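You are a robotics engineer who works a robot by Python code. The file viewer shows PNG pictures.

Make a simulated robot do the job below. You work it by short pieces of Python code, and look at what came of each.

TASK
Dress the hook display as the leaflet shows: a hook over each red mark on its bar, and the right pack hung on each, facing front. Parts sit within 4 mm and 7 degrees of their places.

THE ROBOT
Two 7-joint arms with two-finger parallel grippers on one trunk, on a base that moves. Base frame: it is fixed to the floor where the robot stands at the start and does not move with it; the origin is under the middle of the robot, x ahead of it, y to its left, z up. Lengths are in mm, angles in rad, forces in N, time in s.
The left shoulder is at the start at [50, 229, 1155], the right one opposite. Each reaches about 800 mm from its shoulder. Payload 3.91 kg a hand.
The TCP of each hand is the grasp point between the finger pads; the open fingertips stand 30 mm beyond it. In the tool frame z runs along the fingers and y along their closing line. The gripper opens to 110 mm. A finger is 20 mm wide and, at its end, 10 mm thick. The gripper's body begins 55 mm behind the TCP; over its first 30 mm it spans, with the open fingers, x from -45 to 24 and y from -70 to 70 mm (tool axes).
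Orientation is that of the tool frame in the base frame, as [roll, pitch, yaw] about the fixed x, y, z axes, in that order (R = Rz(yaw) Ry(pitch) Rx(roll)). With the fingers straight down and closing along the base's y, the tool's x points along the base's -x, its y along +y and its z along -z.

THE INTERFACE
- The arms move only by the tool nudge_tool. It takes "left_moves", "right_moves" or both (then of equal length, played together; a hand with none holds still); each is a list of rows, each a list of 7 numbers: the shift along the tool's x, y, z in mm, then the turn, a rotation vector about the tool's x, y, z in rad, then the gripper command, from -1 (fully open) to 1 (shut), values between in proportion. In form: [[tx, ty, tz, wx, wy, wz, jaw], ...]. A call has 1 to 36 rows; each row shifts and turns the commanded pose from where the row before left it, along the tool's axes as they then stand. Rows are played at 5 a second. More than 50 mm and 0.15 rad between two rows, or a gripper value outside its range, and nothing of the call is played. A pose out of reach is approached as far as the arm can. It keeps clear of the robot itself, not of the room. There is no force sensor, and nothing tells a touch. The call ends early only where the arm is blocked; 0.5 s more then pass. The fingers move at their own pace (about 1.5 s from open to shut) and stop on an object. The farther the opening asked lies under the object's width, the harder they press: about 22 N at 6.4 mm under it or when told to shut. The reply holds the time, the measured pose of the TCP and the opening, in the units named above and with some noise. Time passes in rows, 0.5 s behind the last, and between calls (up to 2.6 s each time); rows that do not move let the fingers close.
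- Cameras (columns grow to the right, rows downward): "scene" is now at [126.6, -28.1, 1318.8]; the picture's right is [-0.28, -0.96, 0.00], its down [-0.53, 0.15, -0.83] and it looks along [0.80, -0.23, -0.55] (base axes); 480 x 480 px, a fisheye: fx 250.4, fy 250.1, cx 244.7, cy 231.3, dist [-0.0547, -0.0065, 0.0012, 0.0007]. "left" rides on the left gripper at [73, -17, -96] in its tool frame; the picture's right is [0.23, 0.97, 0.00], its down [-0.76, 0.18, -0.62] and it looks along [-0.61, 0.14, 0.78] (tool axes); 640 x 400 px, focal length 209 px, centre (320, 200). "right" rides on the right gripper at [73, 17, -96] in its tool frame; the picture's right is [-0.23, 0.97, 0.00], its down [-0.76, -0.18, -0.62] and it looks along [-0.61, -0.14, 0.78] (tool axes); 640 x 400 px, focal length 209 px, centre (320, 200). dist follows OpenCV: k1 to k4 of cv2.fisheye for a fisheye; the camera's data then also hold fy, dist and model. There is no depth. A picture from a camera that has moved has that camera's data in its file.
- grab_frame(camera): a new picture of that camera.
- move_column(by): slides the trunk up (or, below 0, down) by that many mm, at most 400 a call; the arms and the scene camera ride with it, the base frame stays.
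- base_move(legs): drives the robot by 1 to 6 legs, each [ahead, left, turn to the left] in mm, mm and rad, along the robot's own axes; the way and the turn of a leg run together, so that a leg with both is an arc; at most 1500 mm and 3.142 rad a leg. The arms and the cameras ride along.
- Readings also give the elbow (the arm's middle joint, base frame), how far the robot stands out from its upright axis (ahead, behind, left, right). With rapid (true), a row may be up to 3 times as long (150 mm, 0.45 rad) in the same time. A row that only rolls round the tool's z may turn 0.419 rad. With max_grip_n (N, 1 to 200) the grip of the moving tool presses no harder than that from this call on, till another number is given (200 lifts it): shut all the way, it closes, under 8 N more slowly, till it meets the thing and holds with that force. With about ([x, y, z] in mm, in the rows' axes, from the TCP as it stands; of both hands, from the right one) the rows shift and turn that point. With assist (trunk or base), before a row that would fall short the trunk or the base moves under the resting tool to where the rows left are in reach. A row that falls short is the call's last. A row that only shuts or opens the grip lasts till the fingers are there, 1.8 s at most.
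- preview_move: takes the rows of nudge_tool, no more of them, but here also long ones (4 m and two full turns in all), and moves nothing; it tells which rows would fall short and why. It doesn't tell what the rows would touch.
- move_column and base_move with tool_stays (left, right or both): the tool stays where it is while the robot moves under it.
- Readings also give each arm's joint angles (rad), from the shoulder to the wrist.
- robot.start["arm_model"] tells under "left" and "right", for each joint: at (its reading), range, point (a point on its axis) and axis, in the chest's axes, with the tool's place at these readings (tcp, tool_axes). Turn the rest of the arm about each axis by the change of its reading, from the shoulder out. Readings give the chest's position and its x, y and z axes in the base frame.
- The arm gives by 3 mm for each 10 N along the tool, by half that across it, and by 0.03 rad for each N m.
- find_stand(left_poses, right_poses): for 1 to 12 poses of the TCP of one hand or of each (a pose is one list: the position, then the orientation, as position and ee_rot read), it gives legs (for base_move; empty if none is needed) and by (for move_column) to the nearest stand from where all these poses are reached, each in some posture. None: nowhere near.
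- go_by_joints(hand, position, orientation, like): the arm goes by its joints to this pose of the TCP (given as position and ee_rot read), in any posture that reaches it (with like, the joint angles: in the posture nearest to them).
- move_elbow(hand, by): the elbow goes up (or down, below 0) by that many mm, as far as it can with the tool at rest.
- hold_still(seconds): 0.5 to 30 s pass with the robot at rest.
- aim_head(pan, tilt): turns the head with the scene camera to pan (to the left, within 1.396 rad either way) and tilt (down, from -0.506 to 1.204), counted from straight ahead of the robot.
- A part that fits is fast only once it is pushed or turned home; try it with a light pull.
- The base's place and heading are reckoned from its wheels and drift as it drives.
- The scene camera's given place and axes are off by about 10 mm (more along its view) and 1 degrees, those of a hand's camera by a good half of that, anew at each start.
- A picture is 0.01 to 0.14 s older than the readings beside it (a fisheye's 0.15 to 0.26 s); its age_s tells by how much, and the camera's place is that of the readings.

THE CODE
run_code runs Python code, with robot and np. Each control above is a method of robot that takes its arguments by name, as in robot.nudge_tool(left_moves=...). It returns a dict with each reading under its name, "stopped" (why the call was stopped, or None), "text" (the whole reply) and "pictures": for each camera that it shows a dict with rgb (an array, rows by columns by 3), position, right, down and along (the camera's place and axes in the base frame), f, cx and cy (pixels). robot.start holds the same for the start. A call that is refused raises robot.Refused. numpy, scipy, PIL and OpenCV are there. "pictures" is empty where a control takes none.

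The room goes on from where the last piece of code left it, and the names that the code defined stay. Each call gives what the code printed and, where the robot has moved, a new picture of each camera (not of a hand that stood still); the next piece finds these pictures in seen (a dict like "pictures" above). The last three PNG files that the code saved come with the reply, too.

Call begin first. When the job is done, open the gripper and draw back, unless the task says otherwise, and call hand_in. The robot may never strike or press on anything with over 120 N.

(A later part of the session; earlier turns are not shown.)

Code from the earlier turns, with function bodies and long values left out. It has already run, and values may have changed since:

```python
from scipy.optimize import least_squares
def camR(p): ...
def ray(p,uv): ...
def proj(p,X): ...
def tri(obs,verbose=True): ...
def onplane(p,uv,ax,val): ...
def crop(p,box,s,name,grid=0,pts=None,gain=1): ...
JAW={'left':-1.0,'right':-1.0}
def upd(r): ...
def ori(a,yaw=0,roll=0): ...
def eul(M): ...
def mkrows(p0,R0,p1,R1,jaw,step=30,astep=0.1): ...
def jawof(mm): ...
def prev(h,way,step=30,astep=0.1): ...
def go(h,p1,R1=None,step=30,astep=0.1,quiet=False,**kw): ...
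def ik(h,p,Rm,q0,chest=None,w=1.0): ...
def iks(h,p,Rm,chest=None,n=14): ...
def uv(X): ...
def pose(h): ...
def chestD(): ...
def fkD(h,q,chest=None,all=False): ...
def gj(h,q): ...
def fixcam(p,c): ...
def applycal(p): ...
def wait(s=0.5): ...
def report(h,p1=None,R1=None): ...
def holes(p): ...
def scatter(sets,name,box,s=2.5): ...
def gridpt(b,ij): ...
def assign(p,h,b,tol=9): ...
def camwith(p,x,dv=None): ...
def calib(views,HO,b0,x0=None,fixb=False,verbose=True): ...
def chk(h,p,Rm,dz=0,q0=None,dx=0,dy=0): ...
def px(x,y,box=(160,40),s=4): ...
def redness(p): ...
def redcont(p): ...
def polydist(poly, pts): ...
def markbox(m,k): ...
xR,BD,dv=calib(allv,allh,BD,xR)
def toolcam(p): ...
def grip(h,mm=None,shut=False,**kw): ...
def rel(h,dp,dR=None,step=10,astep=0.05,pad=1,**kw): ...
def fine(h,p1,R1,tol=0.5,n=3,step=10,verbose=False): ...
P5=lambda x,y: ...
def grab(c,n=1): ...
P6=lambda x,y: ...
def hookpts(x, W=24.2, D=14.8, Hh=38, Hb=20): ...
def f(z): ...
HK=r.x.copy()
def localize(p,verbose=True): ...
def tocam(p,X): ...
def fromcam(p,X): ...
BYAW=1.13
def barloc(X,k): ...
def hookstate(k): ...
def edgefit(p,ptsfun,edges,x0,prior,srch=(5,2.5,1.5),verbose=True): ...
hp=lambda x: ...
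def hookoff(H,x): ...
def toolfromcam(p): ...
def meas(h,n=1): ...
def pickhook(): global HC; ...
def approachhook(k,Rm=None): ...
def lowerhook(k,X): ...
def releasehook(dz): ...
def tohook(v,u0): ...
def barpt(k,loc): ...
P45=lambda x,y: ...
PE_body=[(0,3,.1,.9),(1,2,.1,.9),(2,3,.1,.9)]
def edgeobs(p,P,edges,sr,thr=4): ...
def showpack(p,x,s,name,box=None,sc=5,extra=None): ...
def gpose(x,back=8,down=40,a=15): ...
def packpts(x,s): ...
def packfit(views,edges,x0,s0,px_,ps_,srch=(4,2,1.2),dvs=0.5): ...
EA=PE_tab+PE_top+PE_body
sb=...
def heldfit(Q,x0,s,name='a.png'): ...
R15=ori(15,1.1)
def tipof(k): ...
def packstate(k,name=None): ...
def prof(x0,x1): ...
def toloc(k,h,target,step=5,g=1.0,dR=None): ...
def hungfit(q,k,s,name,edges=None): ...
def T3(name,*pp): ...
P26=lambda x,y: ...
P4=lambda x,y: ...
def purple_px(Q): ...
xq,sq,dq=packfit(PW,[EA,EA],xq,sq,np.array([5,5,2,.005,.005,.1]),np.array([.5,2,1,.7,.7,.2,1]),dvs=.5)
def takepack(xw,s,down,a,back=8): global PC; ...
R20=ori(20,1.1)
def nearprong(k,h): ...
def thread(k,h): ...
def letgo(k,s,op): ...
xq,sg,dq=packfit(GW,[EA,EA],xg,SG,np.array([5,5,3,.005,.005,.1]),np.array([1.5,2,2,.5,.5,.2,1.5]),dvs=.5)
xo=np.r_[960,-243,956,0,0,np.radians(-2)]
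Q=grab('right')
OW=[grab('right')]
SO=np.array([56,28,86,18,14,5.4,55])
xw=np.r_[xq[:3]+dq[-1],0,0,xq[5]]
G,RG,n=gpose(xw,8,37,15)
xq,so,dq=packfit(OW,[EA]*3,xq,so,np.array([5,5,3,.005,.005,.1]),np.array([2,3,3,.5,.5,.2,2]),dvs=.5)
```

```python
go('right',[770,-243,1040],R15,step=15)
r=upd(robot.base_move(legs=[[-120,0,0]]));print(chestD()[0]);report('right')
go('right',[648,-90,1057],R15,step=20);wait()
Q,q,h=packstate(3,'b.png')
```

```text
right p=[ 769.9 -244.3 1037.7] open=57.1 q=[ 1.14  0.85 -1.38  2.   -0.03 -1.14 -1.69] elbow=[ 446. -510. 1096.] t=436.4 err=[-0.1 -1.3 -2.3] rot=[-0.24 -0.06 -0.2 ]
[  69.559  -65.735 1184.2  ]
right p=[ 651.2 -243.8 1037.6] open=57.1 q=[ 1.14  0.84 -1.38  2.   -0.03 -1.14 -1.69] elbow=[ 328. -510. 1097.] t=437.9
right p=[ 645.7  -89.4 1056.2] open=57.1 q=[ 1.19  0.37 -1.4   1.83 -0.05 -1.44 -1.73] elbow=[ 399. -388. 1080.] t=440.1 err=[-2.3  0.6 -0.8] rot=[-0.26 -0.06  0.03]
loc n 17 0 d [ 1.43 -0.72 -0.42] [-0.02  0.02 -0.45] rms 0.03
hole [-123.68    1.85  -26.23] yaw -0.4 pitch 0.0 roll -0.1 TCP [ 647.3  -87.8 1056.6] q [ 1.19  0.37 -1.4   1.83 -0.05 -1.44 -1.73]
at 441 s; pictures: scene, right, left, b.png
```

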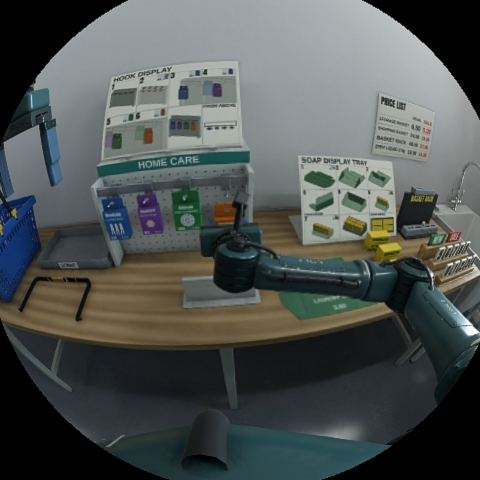

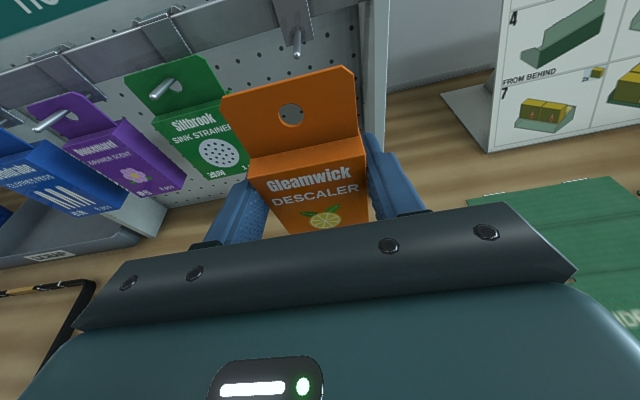

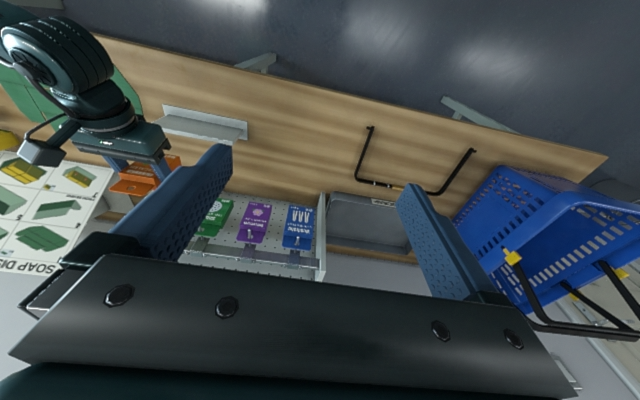

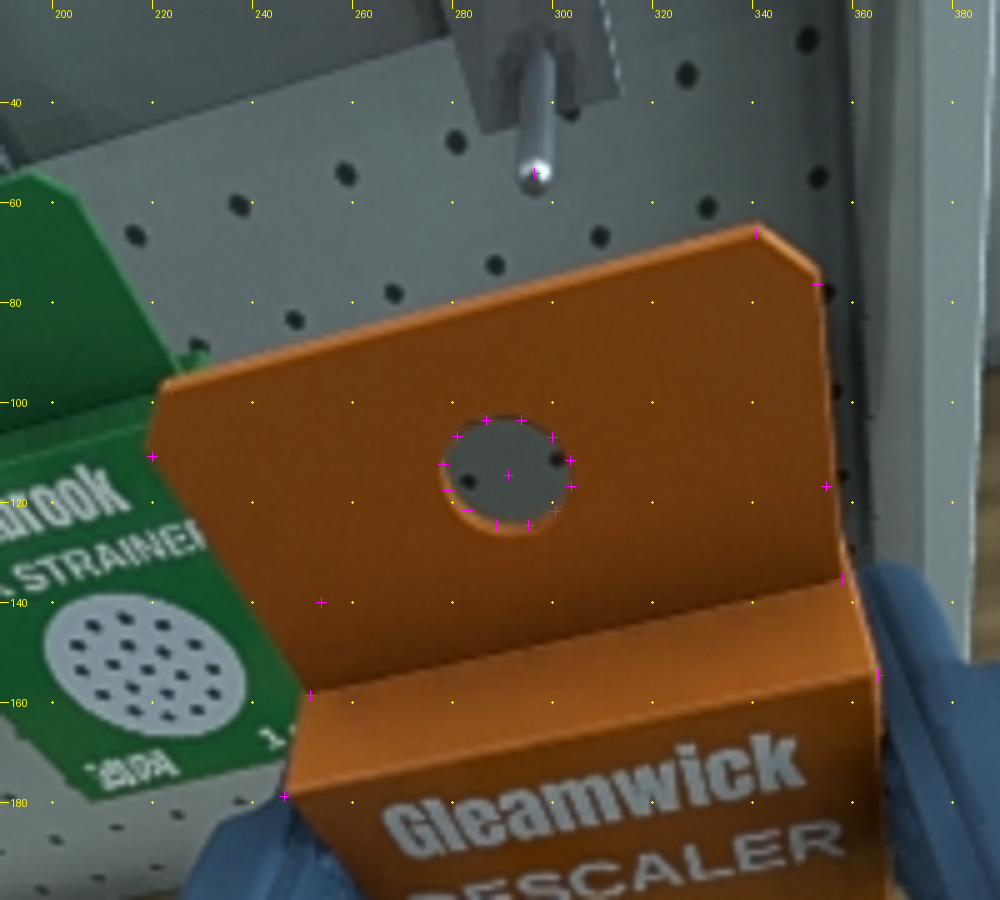

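```python
h=nearprong(3,h)
```

```text
loc n 10 0 d [ 5.12 -1.58  1.18] [-0.02  0.46 -0.1 ] rms 0.48
hole [-83.12  -1.24 -24.73] yaw -0.0 pitch 0.5 roll -0.1 TCP [ 684.8  -89.7 1057.1] q [ 1.22  0.34 -1.38  1.68 -0.03 -1.32 -1.74]
loc n 11 0 d [ 2.91 -0.45  0.09] [ 0.01  0.06 -0.37] rms 0.57
hole [-72.81  -0.46 -26.29] yaw -0.3 pitch 0.1 roll -0.1 TCP [ 696.8  -89.5 1056.1] q [ 1.22  0.33 -1.38  1.63 -0.03 -1.28 -1.75]
loc n 13 0 d [ 3.22  0.15 -1.25] [ 0.09  0.03 -0.43] rms 0.05
hole [-66.74  -2.07 -26.13] yaw -0.4 pitch -0.0 roll -0.1 TCP [ 702.6  -91.6 1057.5] q [ 1.23  0.32 -1.38  1.61 -0.02 -1.26 -1.75]
at 446 s; pictures: scene, right, a.png
```

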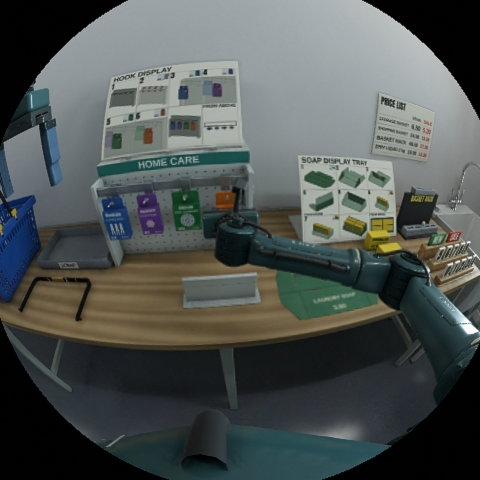

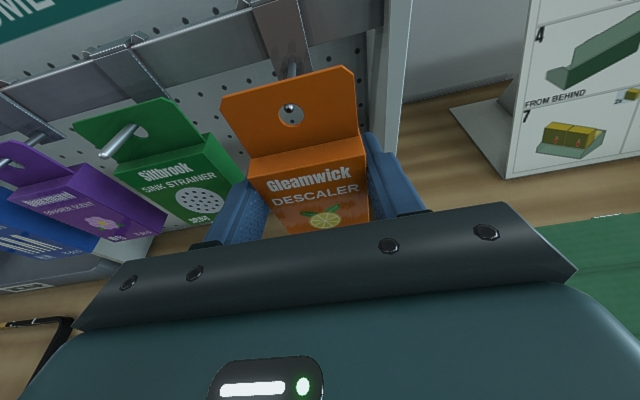

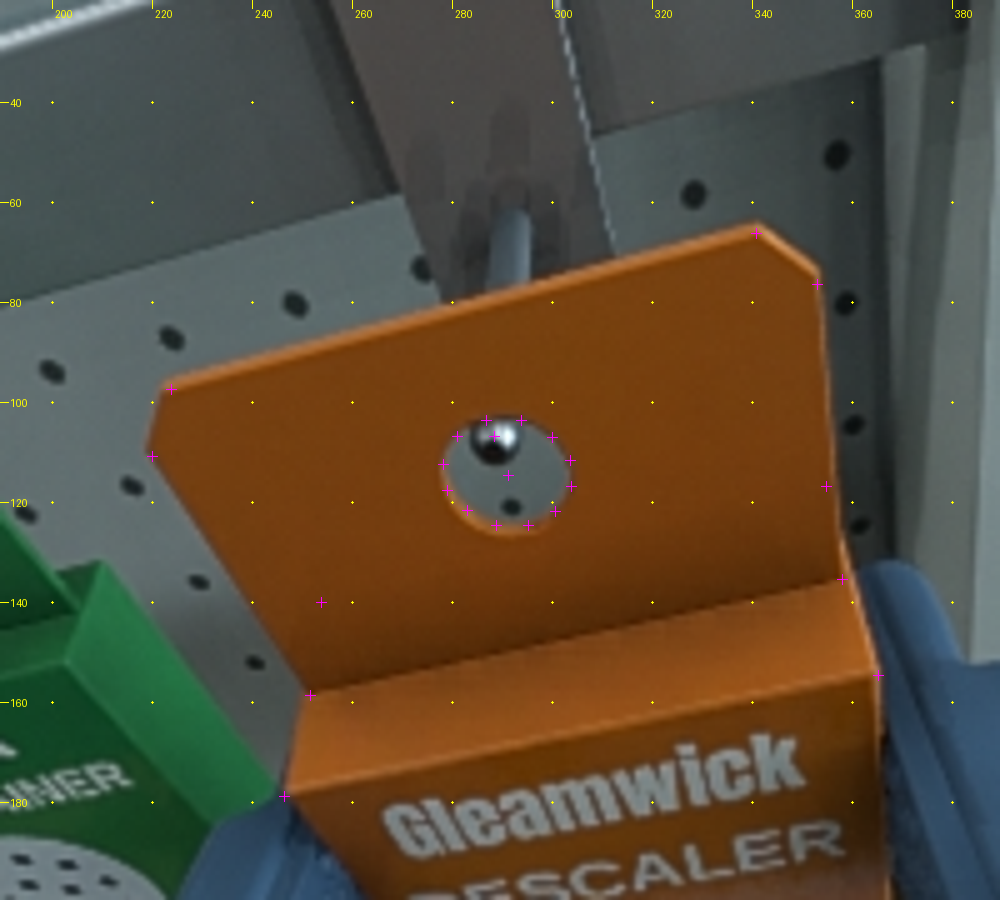

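```python
D0=np.r_[2.6,-0.3,-0.5,np.radians([0.02,0.04,-0.41])]
def localize(p,verbose=True):
    h=holes(p);d=D0.copy()
    for tol in (5,2):
        a=assign(camwith(p,xR,d),h,BD,tol)
        if len(a)<3: print('too few holes');return camwith(p,xR,d)
        def f(d):
            q=camwith(p,xR,d)
            return np.concatenate([((proj(q,gridpt(BD,a[:,:2]))-a[:,2:])/0.2).ravel(),(d-D0)[:3]/1.2,(d-D0)[3:]/0.0015])
        r=least_squares(f,d,loss='soft_l1',x_scale=[1,1,1,.003,.003,.003]);d=r.x
    if verbose: print('loc n',len(a),'d',d[:3].round(2),np.degrees(d[3:]).round(2),'rms',round(.2*np.sqrt(np.mean(r.fun[:2*len(a)]**2)),2))
    return camwith(p,xR,d)
h=thread(3,h)
```

```text
loc n 16 d [2.14 0.69 1.  ] [-0.   -0.   -0.38] rms 0.1
hole [-58.07  -1.49 -25.01] yaw -0.4 pitch 0.0 roll -0.1 TCP [ 712.3  -91.3 1056.4] q [ 1.23  0.31 -1.38  1.57 -0.02 -1.24 -1.76]
loc n 17 d [ 1.63 -0.72 -0.15] [-0.03 -0.09 -0.39] rms 0.1
hole [-32.17   0.91 -28.12] yaw -0.4 pitch 0.1 roll -0.1 TCP [ 738.4  -86.9 1054.3] q [ 1.25  0.27 -1.37  1.44 -0.01 -1.16 -1.76]
loc n 15 d [ 2.81 -0.25 -1.  ] [ 0.02  0.01 -0.42] rms 0.13
hole [-30.9   -0.46 -31.53] yaw -0.5 pitch -0.0 roll -0.1 TCP [ 738.8  -88.8 1051.8] q [ 1.24  0.27 -1.38  1.44 -0.01 -1.15 -1.76]
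at 452 s; pictures: scene, right, b.png, a.png
```

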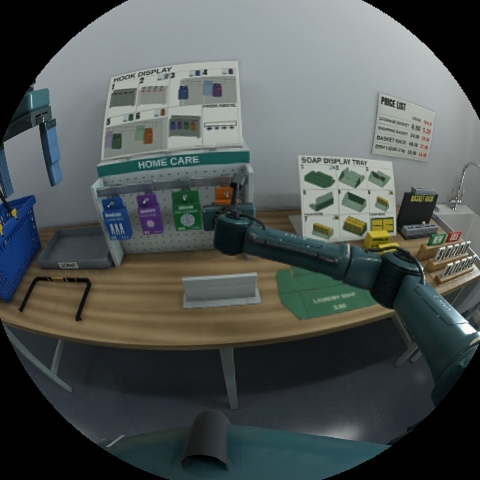

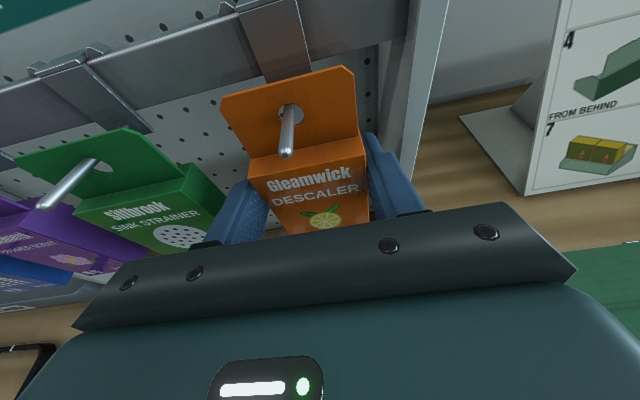

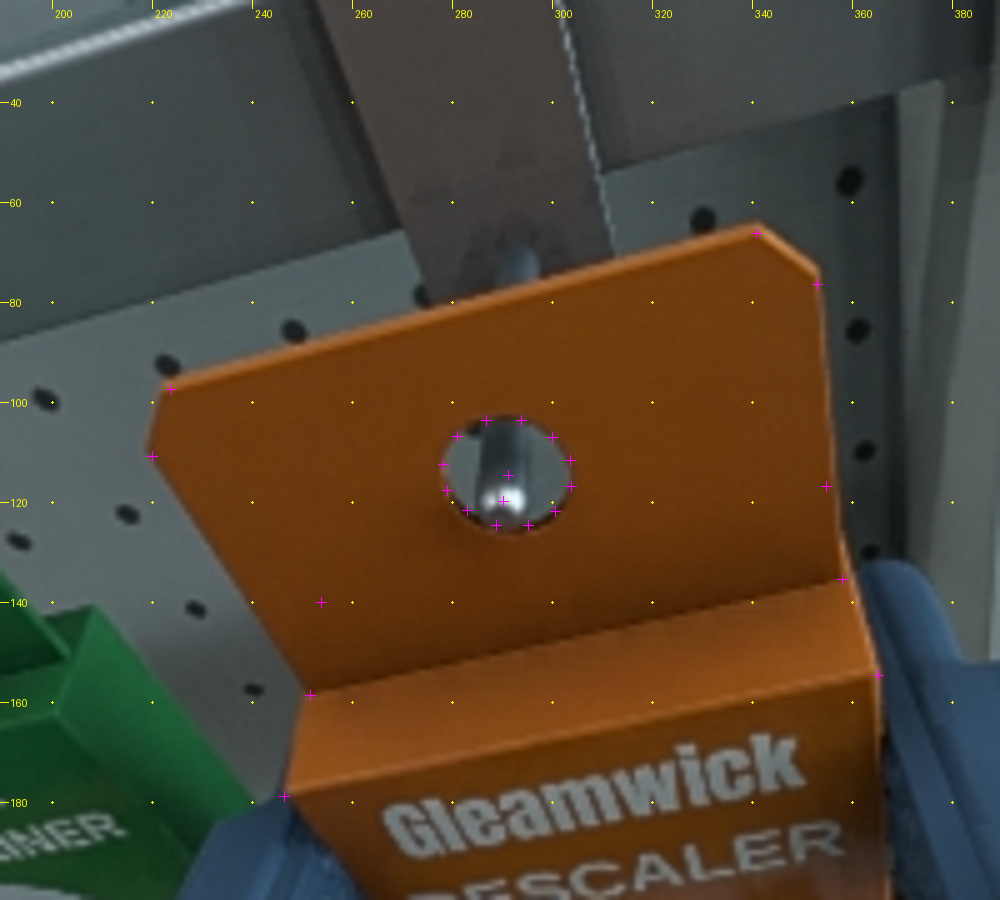

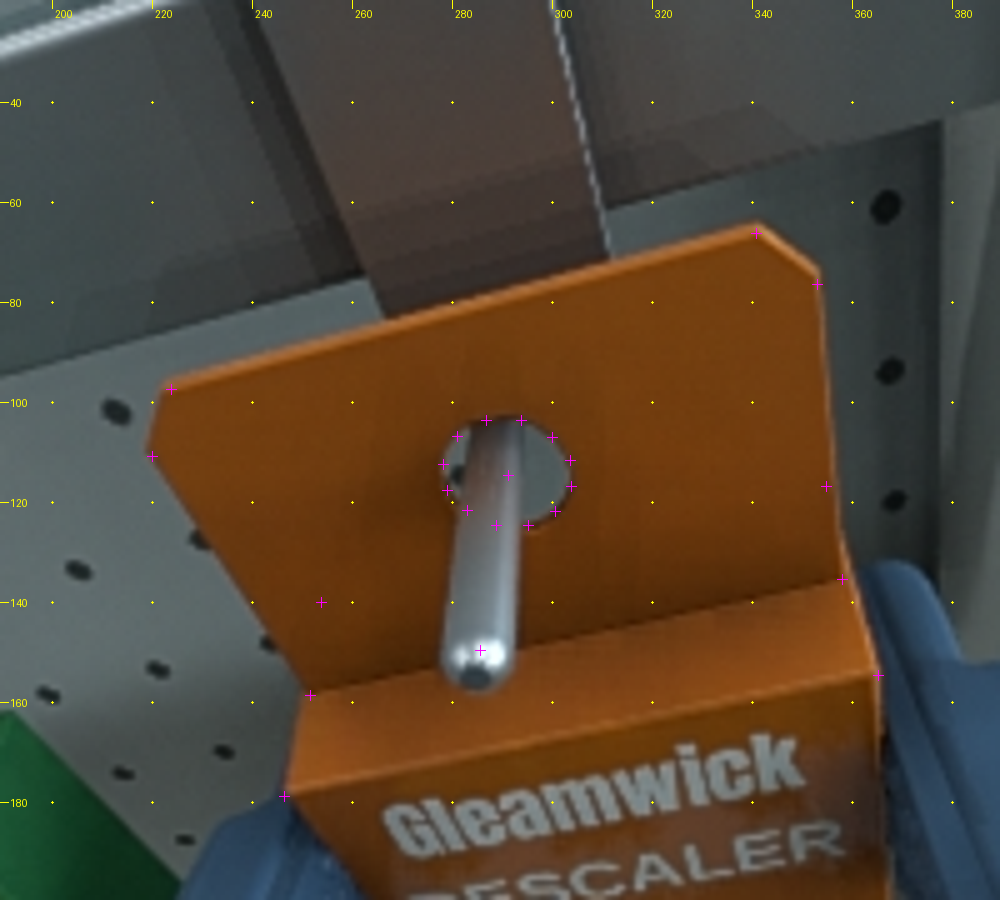

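```python
letgo(3,so,69)
go('right',[630,-80,1090],ori(20,0),step=15)
JAW['right']=-1
r=upd(robot.base_move(legs=[[0,120,0]]))
FV=[]
for p,o in [([630,60,1100],(15,0,0)),([690,60,1190],(45,0,0)),([690,160,1170],(40,0,0)),([690,-40,1170],(40,0,0))]:
    go('right',p,ori(*o),step=20);wait();FV.append(localize(grab('right')))
crop(FV[0],(60,0,600,260),2.4,'a.png');crop(FV[1],(60,0,600,260),2.4,'c.png')
```

```text
opening 69.0
loc n 18 d [ 3.34  0.23 -0.18] [-0.03  0.   -0.44] rms 0.18
fit n 160 med 0.29 pos [ 747.7  -91.  1088.4] rot [-0.9 -0.5  0.4] shape [57.3 29.3 79.8 18.2 13.6  5.6 55.7] dv 
hung at [-33.5  -0.4 -31.4] rot [-0.9 -0.5 -0.7]
right p=[ 630.2  -80.5 1093.5] open=69.0 q=[ 1.27  0.32 -1.34  1.87  0.12 -1.58 -1.79] elbow=[ 414. -372. 1099.] t=459.0 err=[ 0.2 -0.5  3.5] rot=[-0.09 -0.02 -0.21]
right p=[ 630.7   60.4 1101.3] open=110.0 q=[ 1.28  0.27 -1.37  1.83  0.03 -1.58 -1.76] elbow=[ 415. -233. 1100.] t=462.4 err=[0.7 0.4 1.3] rot=[-0.01  0.11 -0.34]
loc n 43 d [ 1.85 -0.73 -0.65] [ 0.02  0.03 -0.46] rms 0.12
right p=[ 691.4   60.3 1189.5] open=110.0 q=[ 1.56  0.08 -1.06  1.28  0.69 -1.65 -2.19] elbow=[ 430. -179. 1188.] t=464.6 err=[ 1.4  0.3 -0.5] rot=[-0.11  0.14  0.22]
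loc n 32 d [ 4.4  -1.32 -0.1 ] [-0.06  0.08 -0.46] rms 0.09
right p=[ 687.   158.3 1171.9] open=110.0 q=[ 1.57 -0.18 -1.15  1.05  0.56 -1.54 -2.08] elbow=[ 422.  -98. 1192.] t=466.7 err=[-3.  -1.7  1.9] rot=[-0.24  0.04 -0.08]
loc n 44 d [ 4.22 -0.88  0.82] [-0.02  0.18 -0.41] rms 0.1
right p=[ 691.8  -39.3 1166.3] open=110.0 q=[ 1.44  0.39 -1.04  1.58  0.67 -1.57 -2.21] elbow=[ 417. -274. 1154.] t=469.6 err=[ 1.8  0.7 -3.7] rot=[-0.01 -0.13  0.19]
loc n 47 d [ 2.95 -0.64  1.2 ] [-0.03  0.07 -0.49] rms 0.1
at 470 s; pictures: scene, right, left, b.png, a.png, c.png
```

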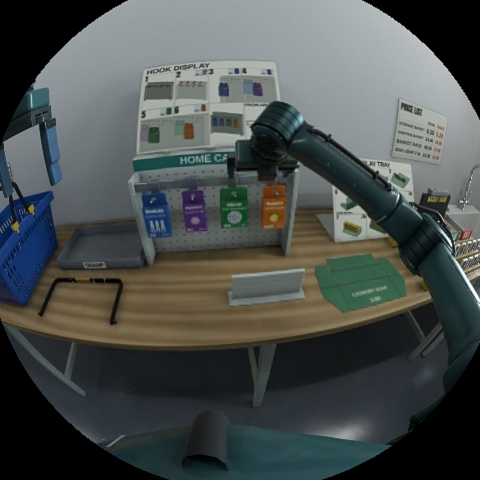

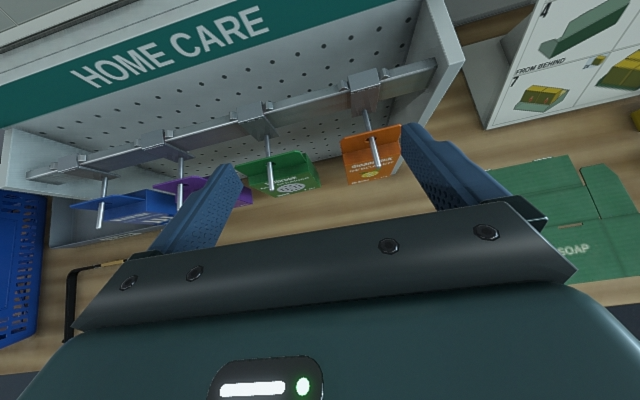

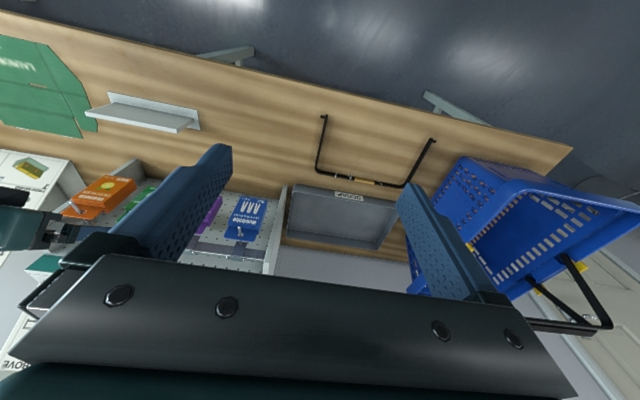

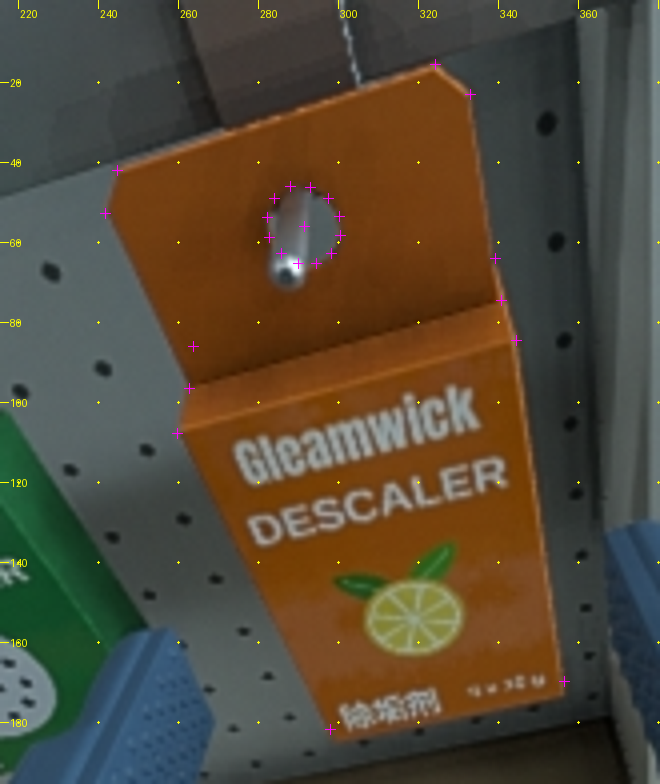

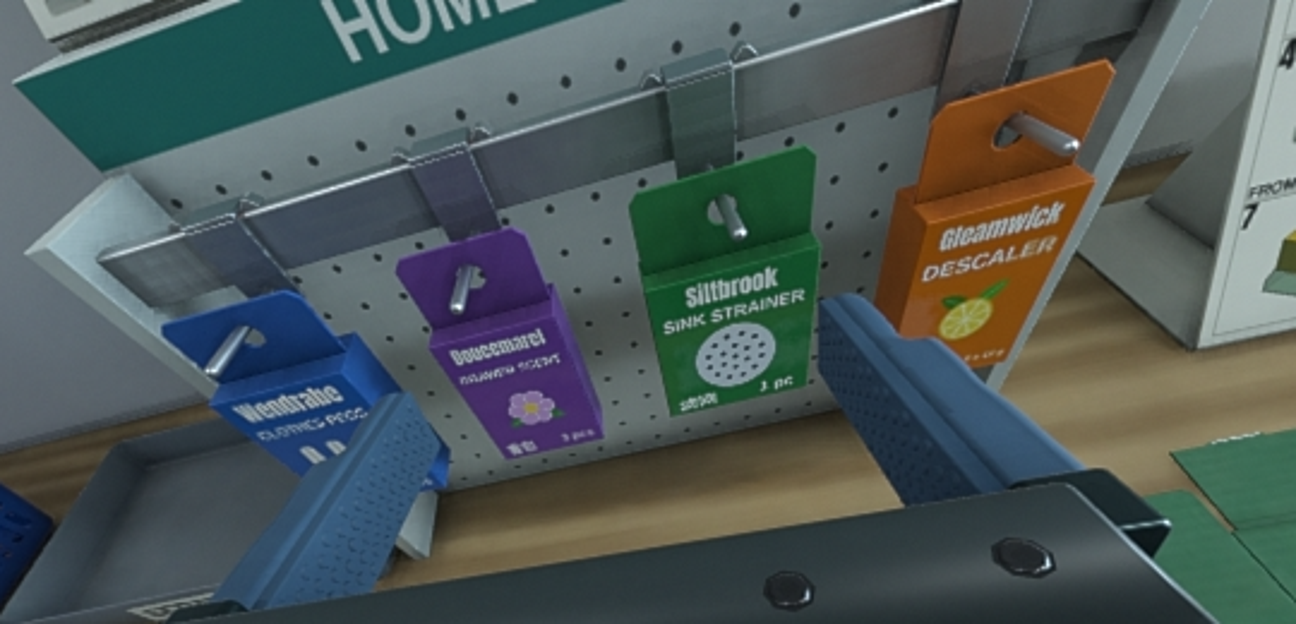

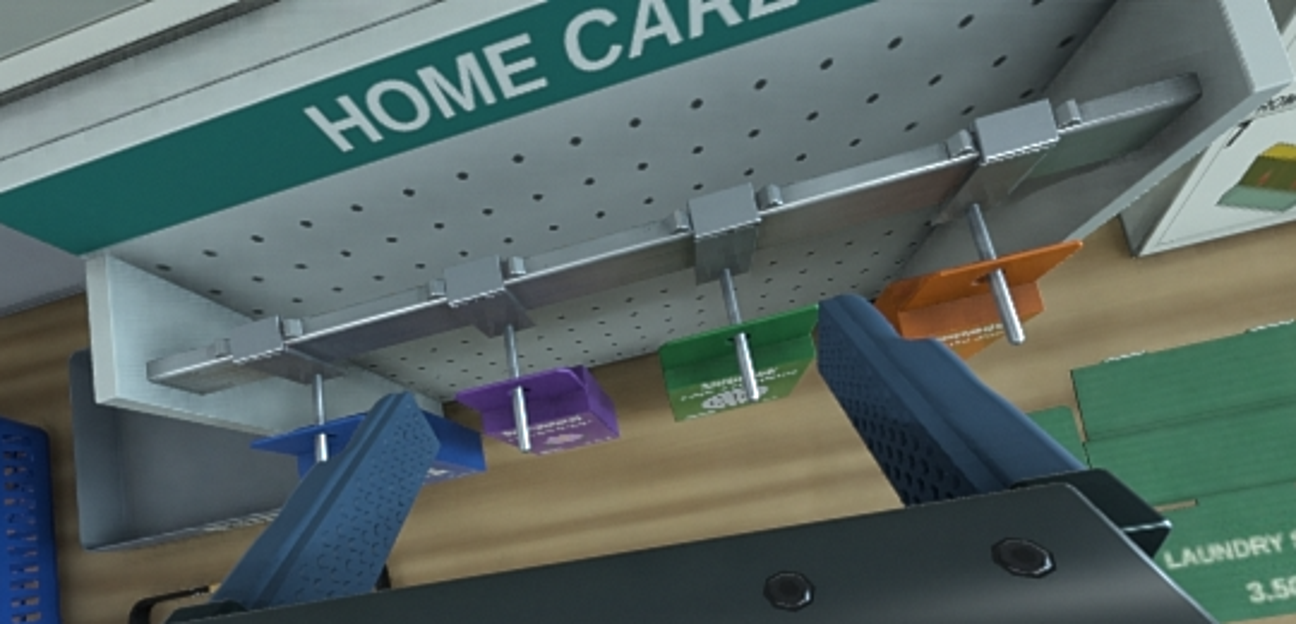

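```python
ET=[(8,9,.05,.4),(8,9,.6,.95),(4,6,.35,.95),(5,7,.35,.95),(0,1,.05,.35),(0,1,.65,.95)]
for k,s,vs in [(0,sb,[0,2,3]),(1,sq,[0,1]),(2,sg,[0,1,3]),(3,so,[0,1,3])]:
    x,_,_=packfit([FV[i] for i in vs],[ET+(PE_body if (i==0 and k in(1,2)) else []) for i in vs],np.r_[barpt(k,[-32,0,-31.6]),0,0,np.radians(BYAW)],s,np.array([5,2,1,.05,.05,.1]),np.ones(7)*.02,dvs=.3,srch=(3,1.5))
    print('  pack',k,barloc(x[:3],k).round(1),'rot',(np.degrees(x[3:])-[0,0,BYAW]).round(1))
for k,i in [(0,2),(1,2),(2,1),(3,3)]:
    x=edgefit(FV[i],hp,[(0,1),(2,3),(3,0),(1,2)],np.r_[barpt(k,[-2.2,0,2]),HK[3:6]],np.array([3,3,1,.03,.02,.03]),srch=(2.5,1.5),verbose=False)
    print('hook',k,barloc(x[:3],k).round(1),(np.degrees(x[3:])-[0,0,BYAW]).round(1))
go('right',[600,-60,1170],ori(30,0),step=20)
r=upd(robot.base_move(legs=[[-60,0,0]]))
go('right',[500,-190,1130],ori(20,10),step=20)
wait(8)
S=grab('scene');crop(S,(0,50,480,370),2.8,'a.png');crop(S,(120,60,320,270),5.5,'b.png');report('right');report('left')
```

```text
fit n 83 med 0.34 pos [ 742.3  209.5 1087.4] rot [-1.2  1.2  0.3] shape [65.6 27.7 85.2 18.3 14.1  5.2 64. ] dv [-0.  -0.  -0.1 -0.1 -0.  -0.1  0.2 -0.   0.1]
  pack 0 [-32.8  -1.3 -32.4] rot [-1.2  1.2 -0.8]
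fit n 86 med 0.34 pos [ 744.5  110.3 1087.4] rot [-0.2 -1.4  2.2] shape [54.9 25.4 78.4 18.  14.5  5.5 53.7] dv [-0.   0.  -0.1  0.  -0.   0. ]
  pack 1 [-32.6  -0.  -32.3] rot [-0.2 -1.4  1.1]
fit n 137 med 0.45 pos [ 746.5   10.7 1087.2] rot [-0.1 -0.9  0.8] shape [69.9 21.2 74.1 18.3 13.9  5.6 68.5] dv [ 0.1 -0.  -0.  -0.1  0.1 -0.1  0.1 -0.   0. ]
  pack 2 [-32.6   0.8 -32.6] rot [-0.1 -0.9 -0.4]
fit n 94 med 0.42 pos [ 748.7  -89.2 1088.3] rot [-0.6  1.   1.1] shape [57.3 29.3 79.8 18.2 13.6  5.6 55.7] dv [-0.   0.   0.   0.1  0.1 -0.  -0.  -0.1 -0. ]
  pack 3 [-32.4   1.3 -31.5] rot [-0.6  1.  -0. ]
hook 0 [-2.7 -0.5  2.1] [-1.  -1.3  0.5]
hook 1 [-2.6  0.2  1.9] [-0.7 -0.8  0.3]
hook 2 [-2.8  0.2  1.9] [-0.3 -1.1  0.3]
hook 3 [-2.8 -0.2  1.9] [-0.3 -1.5  0. ]
right p=[ 596.1  -59.7 1170.1] open=110.0 q=[ 1.36  0.58 -1.04  2.09  0.56 -1.71 -2.  ] elbow=[ 388. -328. 1136.] t=471.5 err=[-3.9  0.3  0.1] rot=[0.05 0.24 0.12]
right p=[ 499.5 -190.9 1128.3] open=110.0 q=[ 1.02  1.28 -0.92  2.37  0.54 -1.01 -2.05] elbow=[ 157. -466. 1142.] t=474.8 err=[-0.5 -0.9 -1.7] rot=[ 0.06  0.17 -0.2 ]
right p=[ 499.5 -190.9 1128.3] open=110.0 q=[ 1.02  1.28 -0.92  2.37  0.54 -1.01 -2.05] elbow=[ 157. -466. 1142.] t=482.8
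left p=[ 386.2  317.4 1297.3] open=110.1 q=[ 2.53  0.84 -1.88  1.62 -0.91  1.96 -2.33] elbow=[ 182.  502. 1362.] t=482.8
at 483 s; pictures: scene, right, left, a.png, b.png
```

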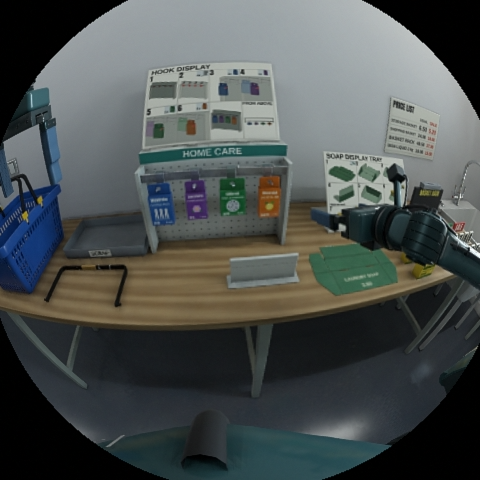

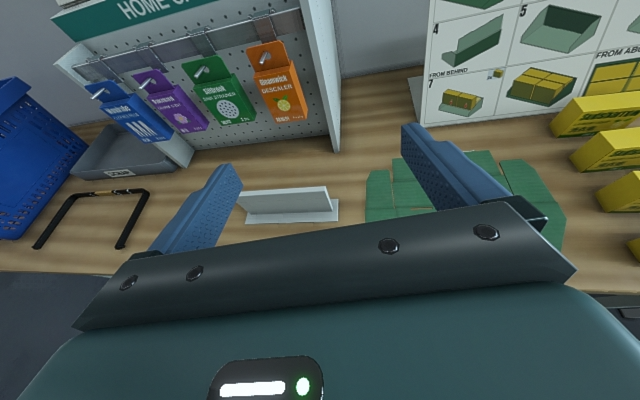

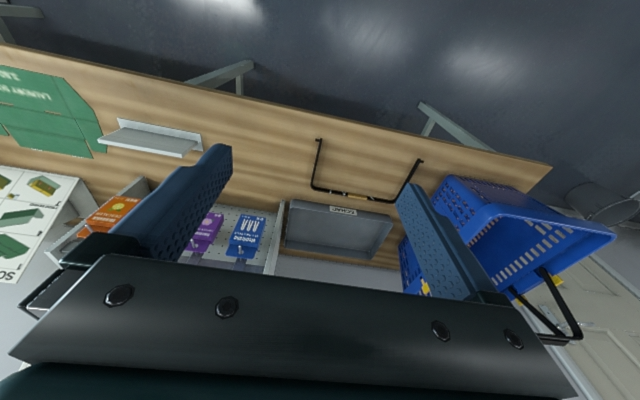

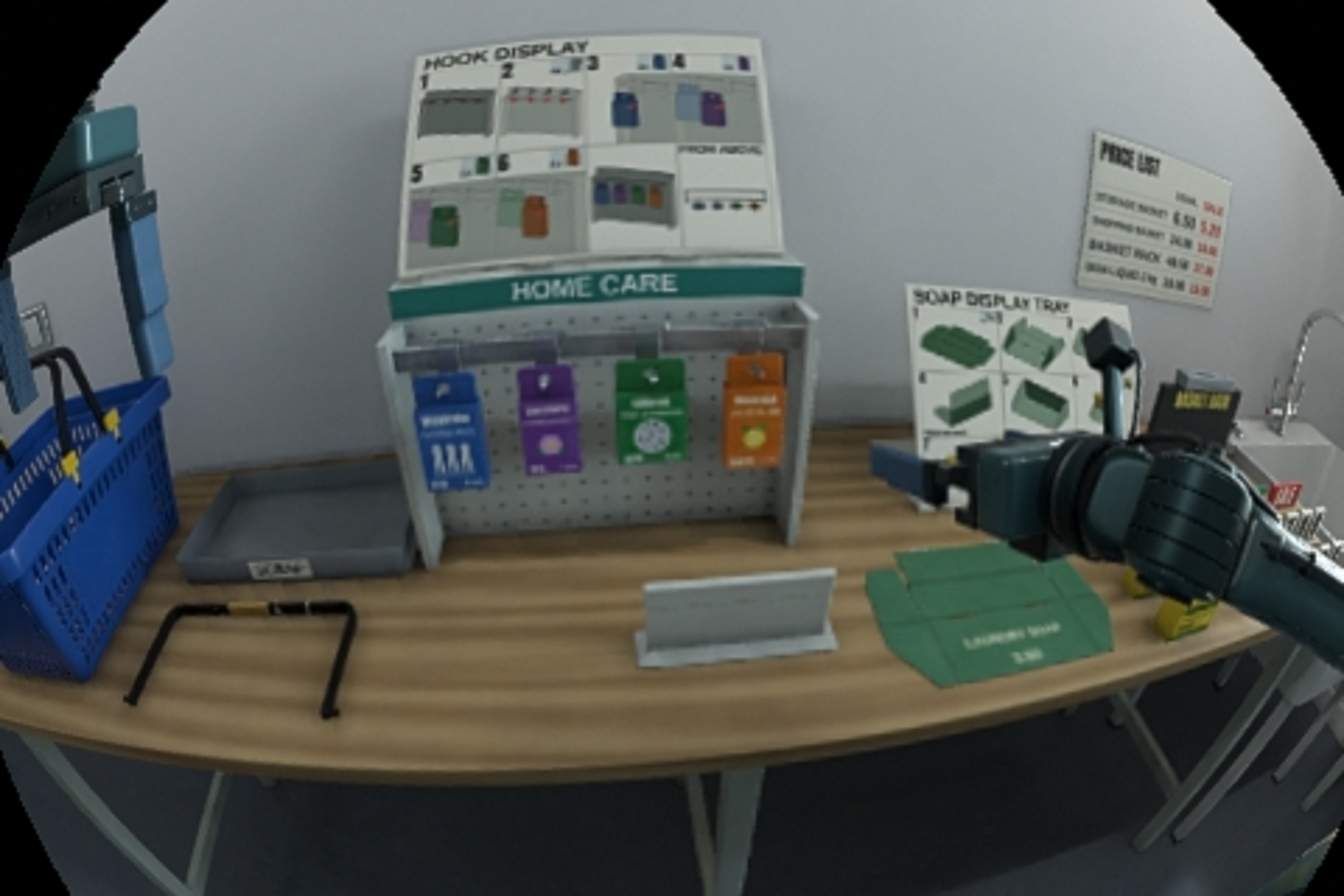

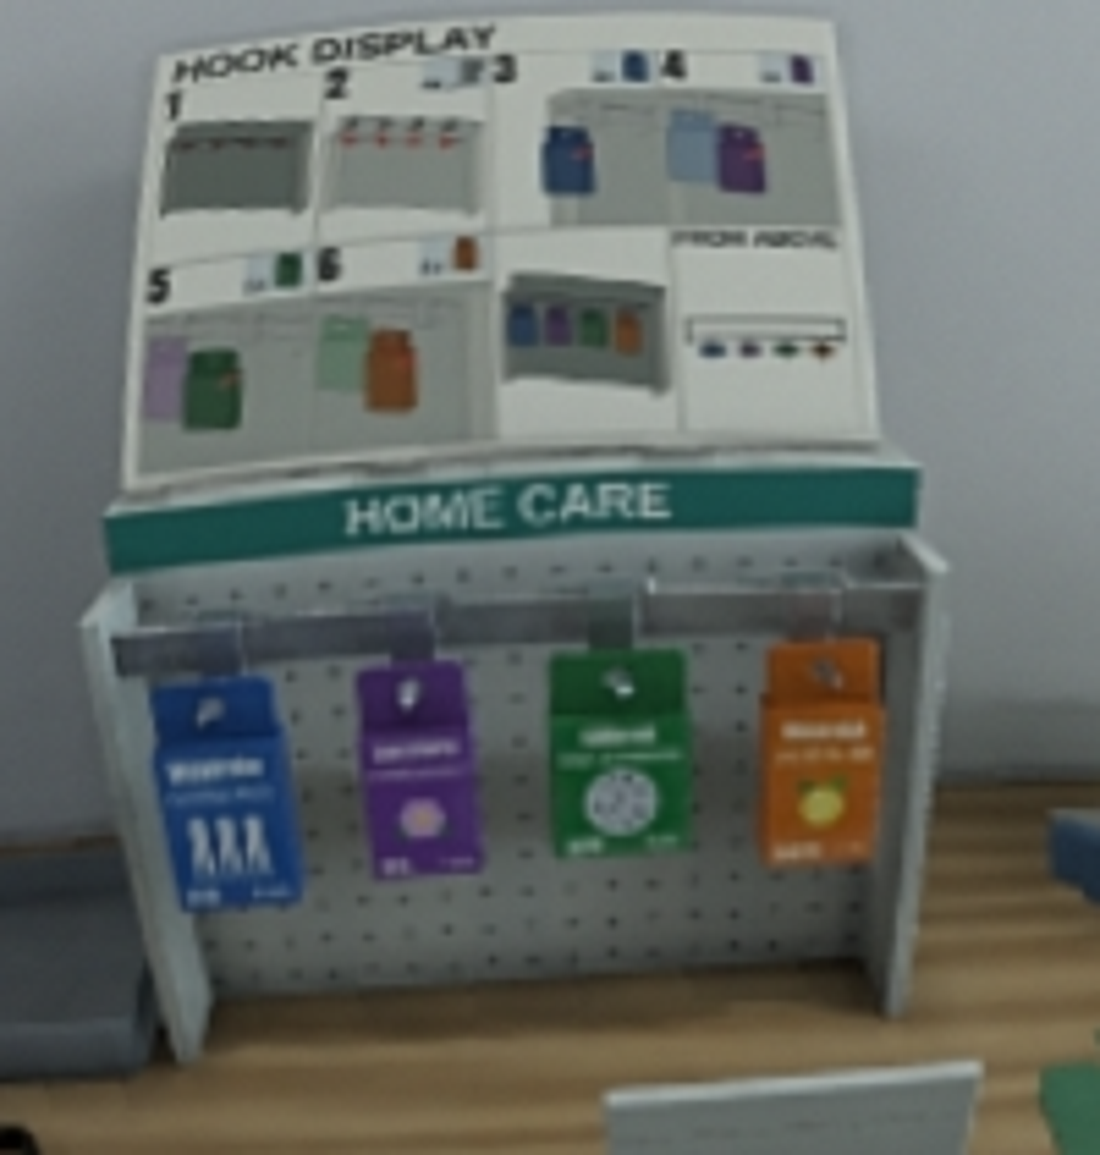

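Request:
hand_in()

```text
Handed in.
```

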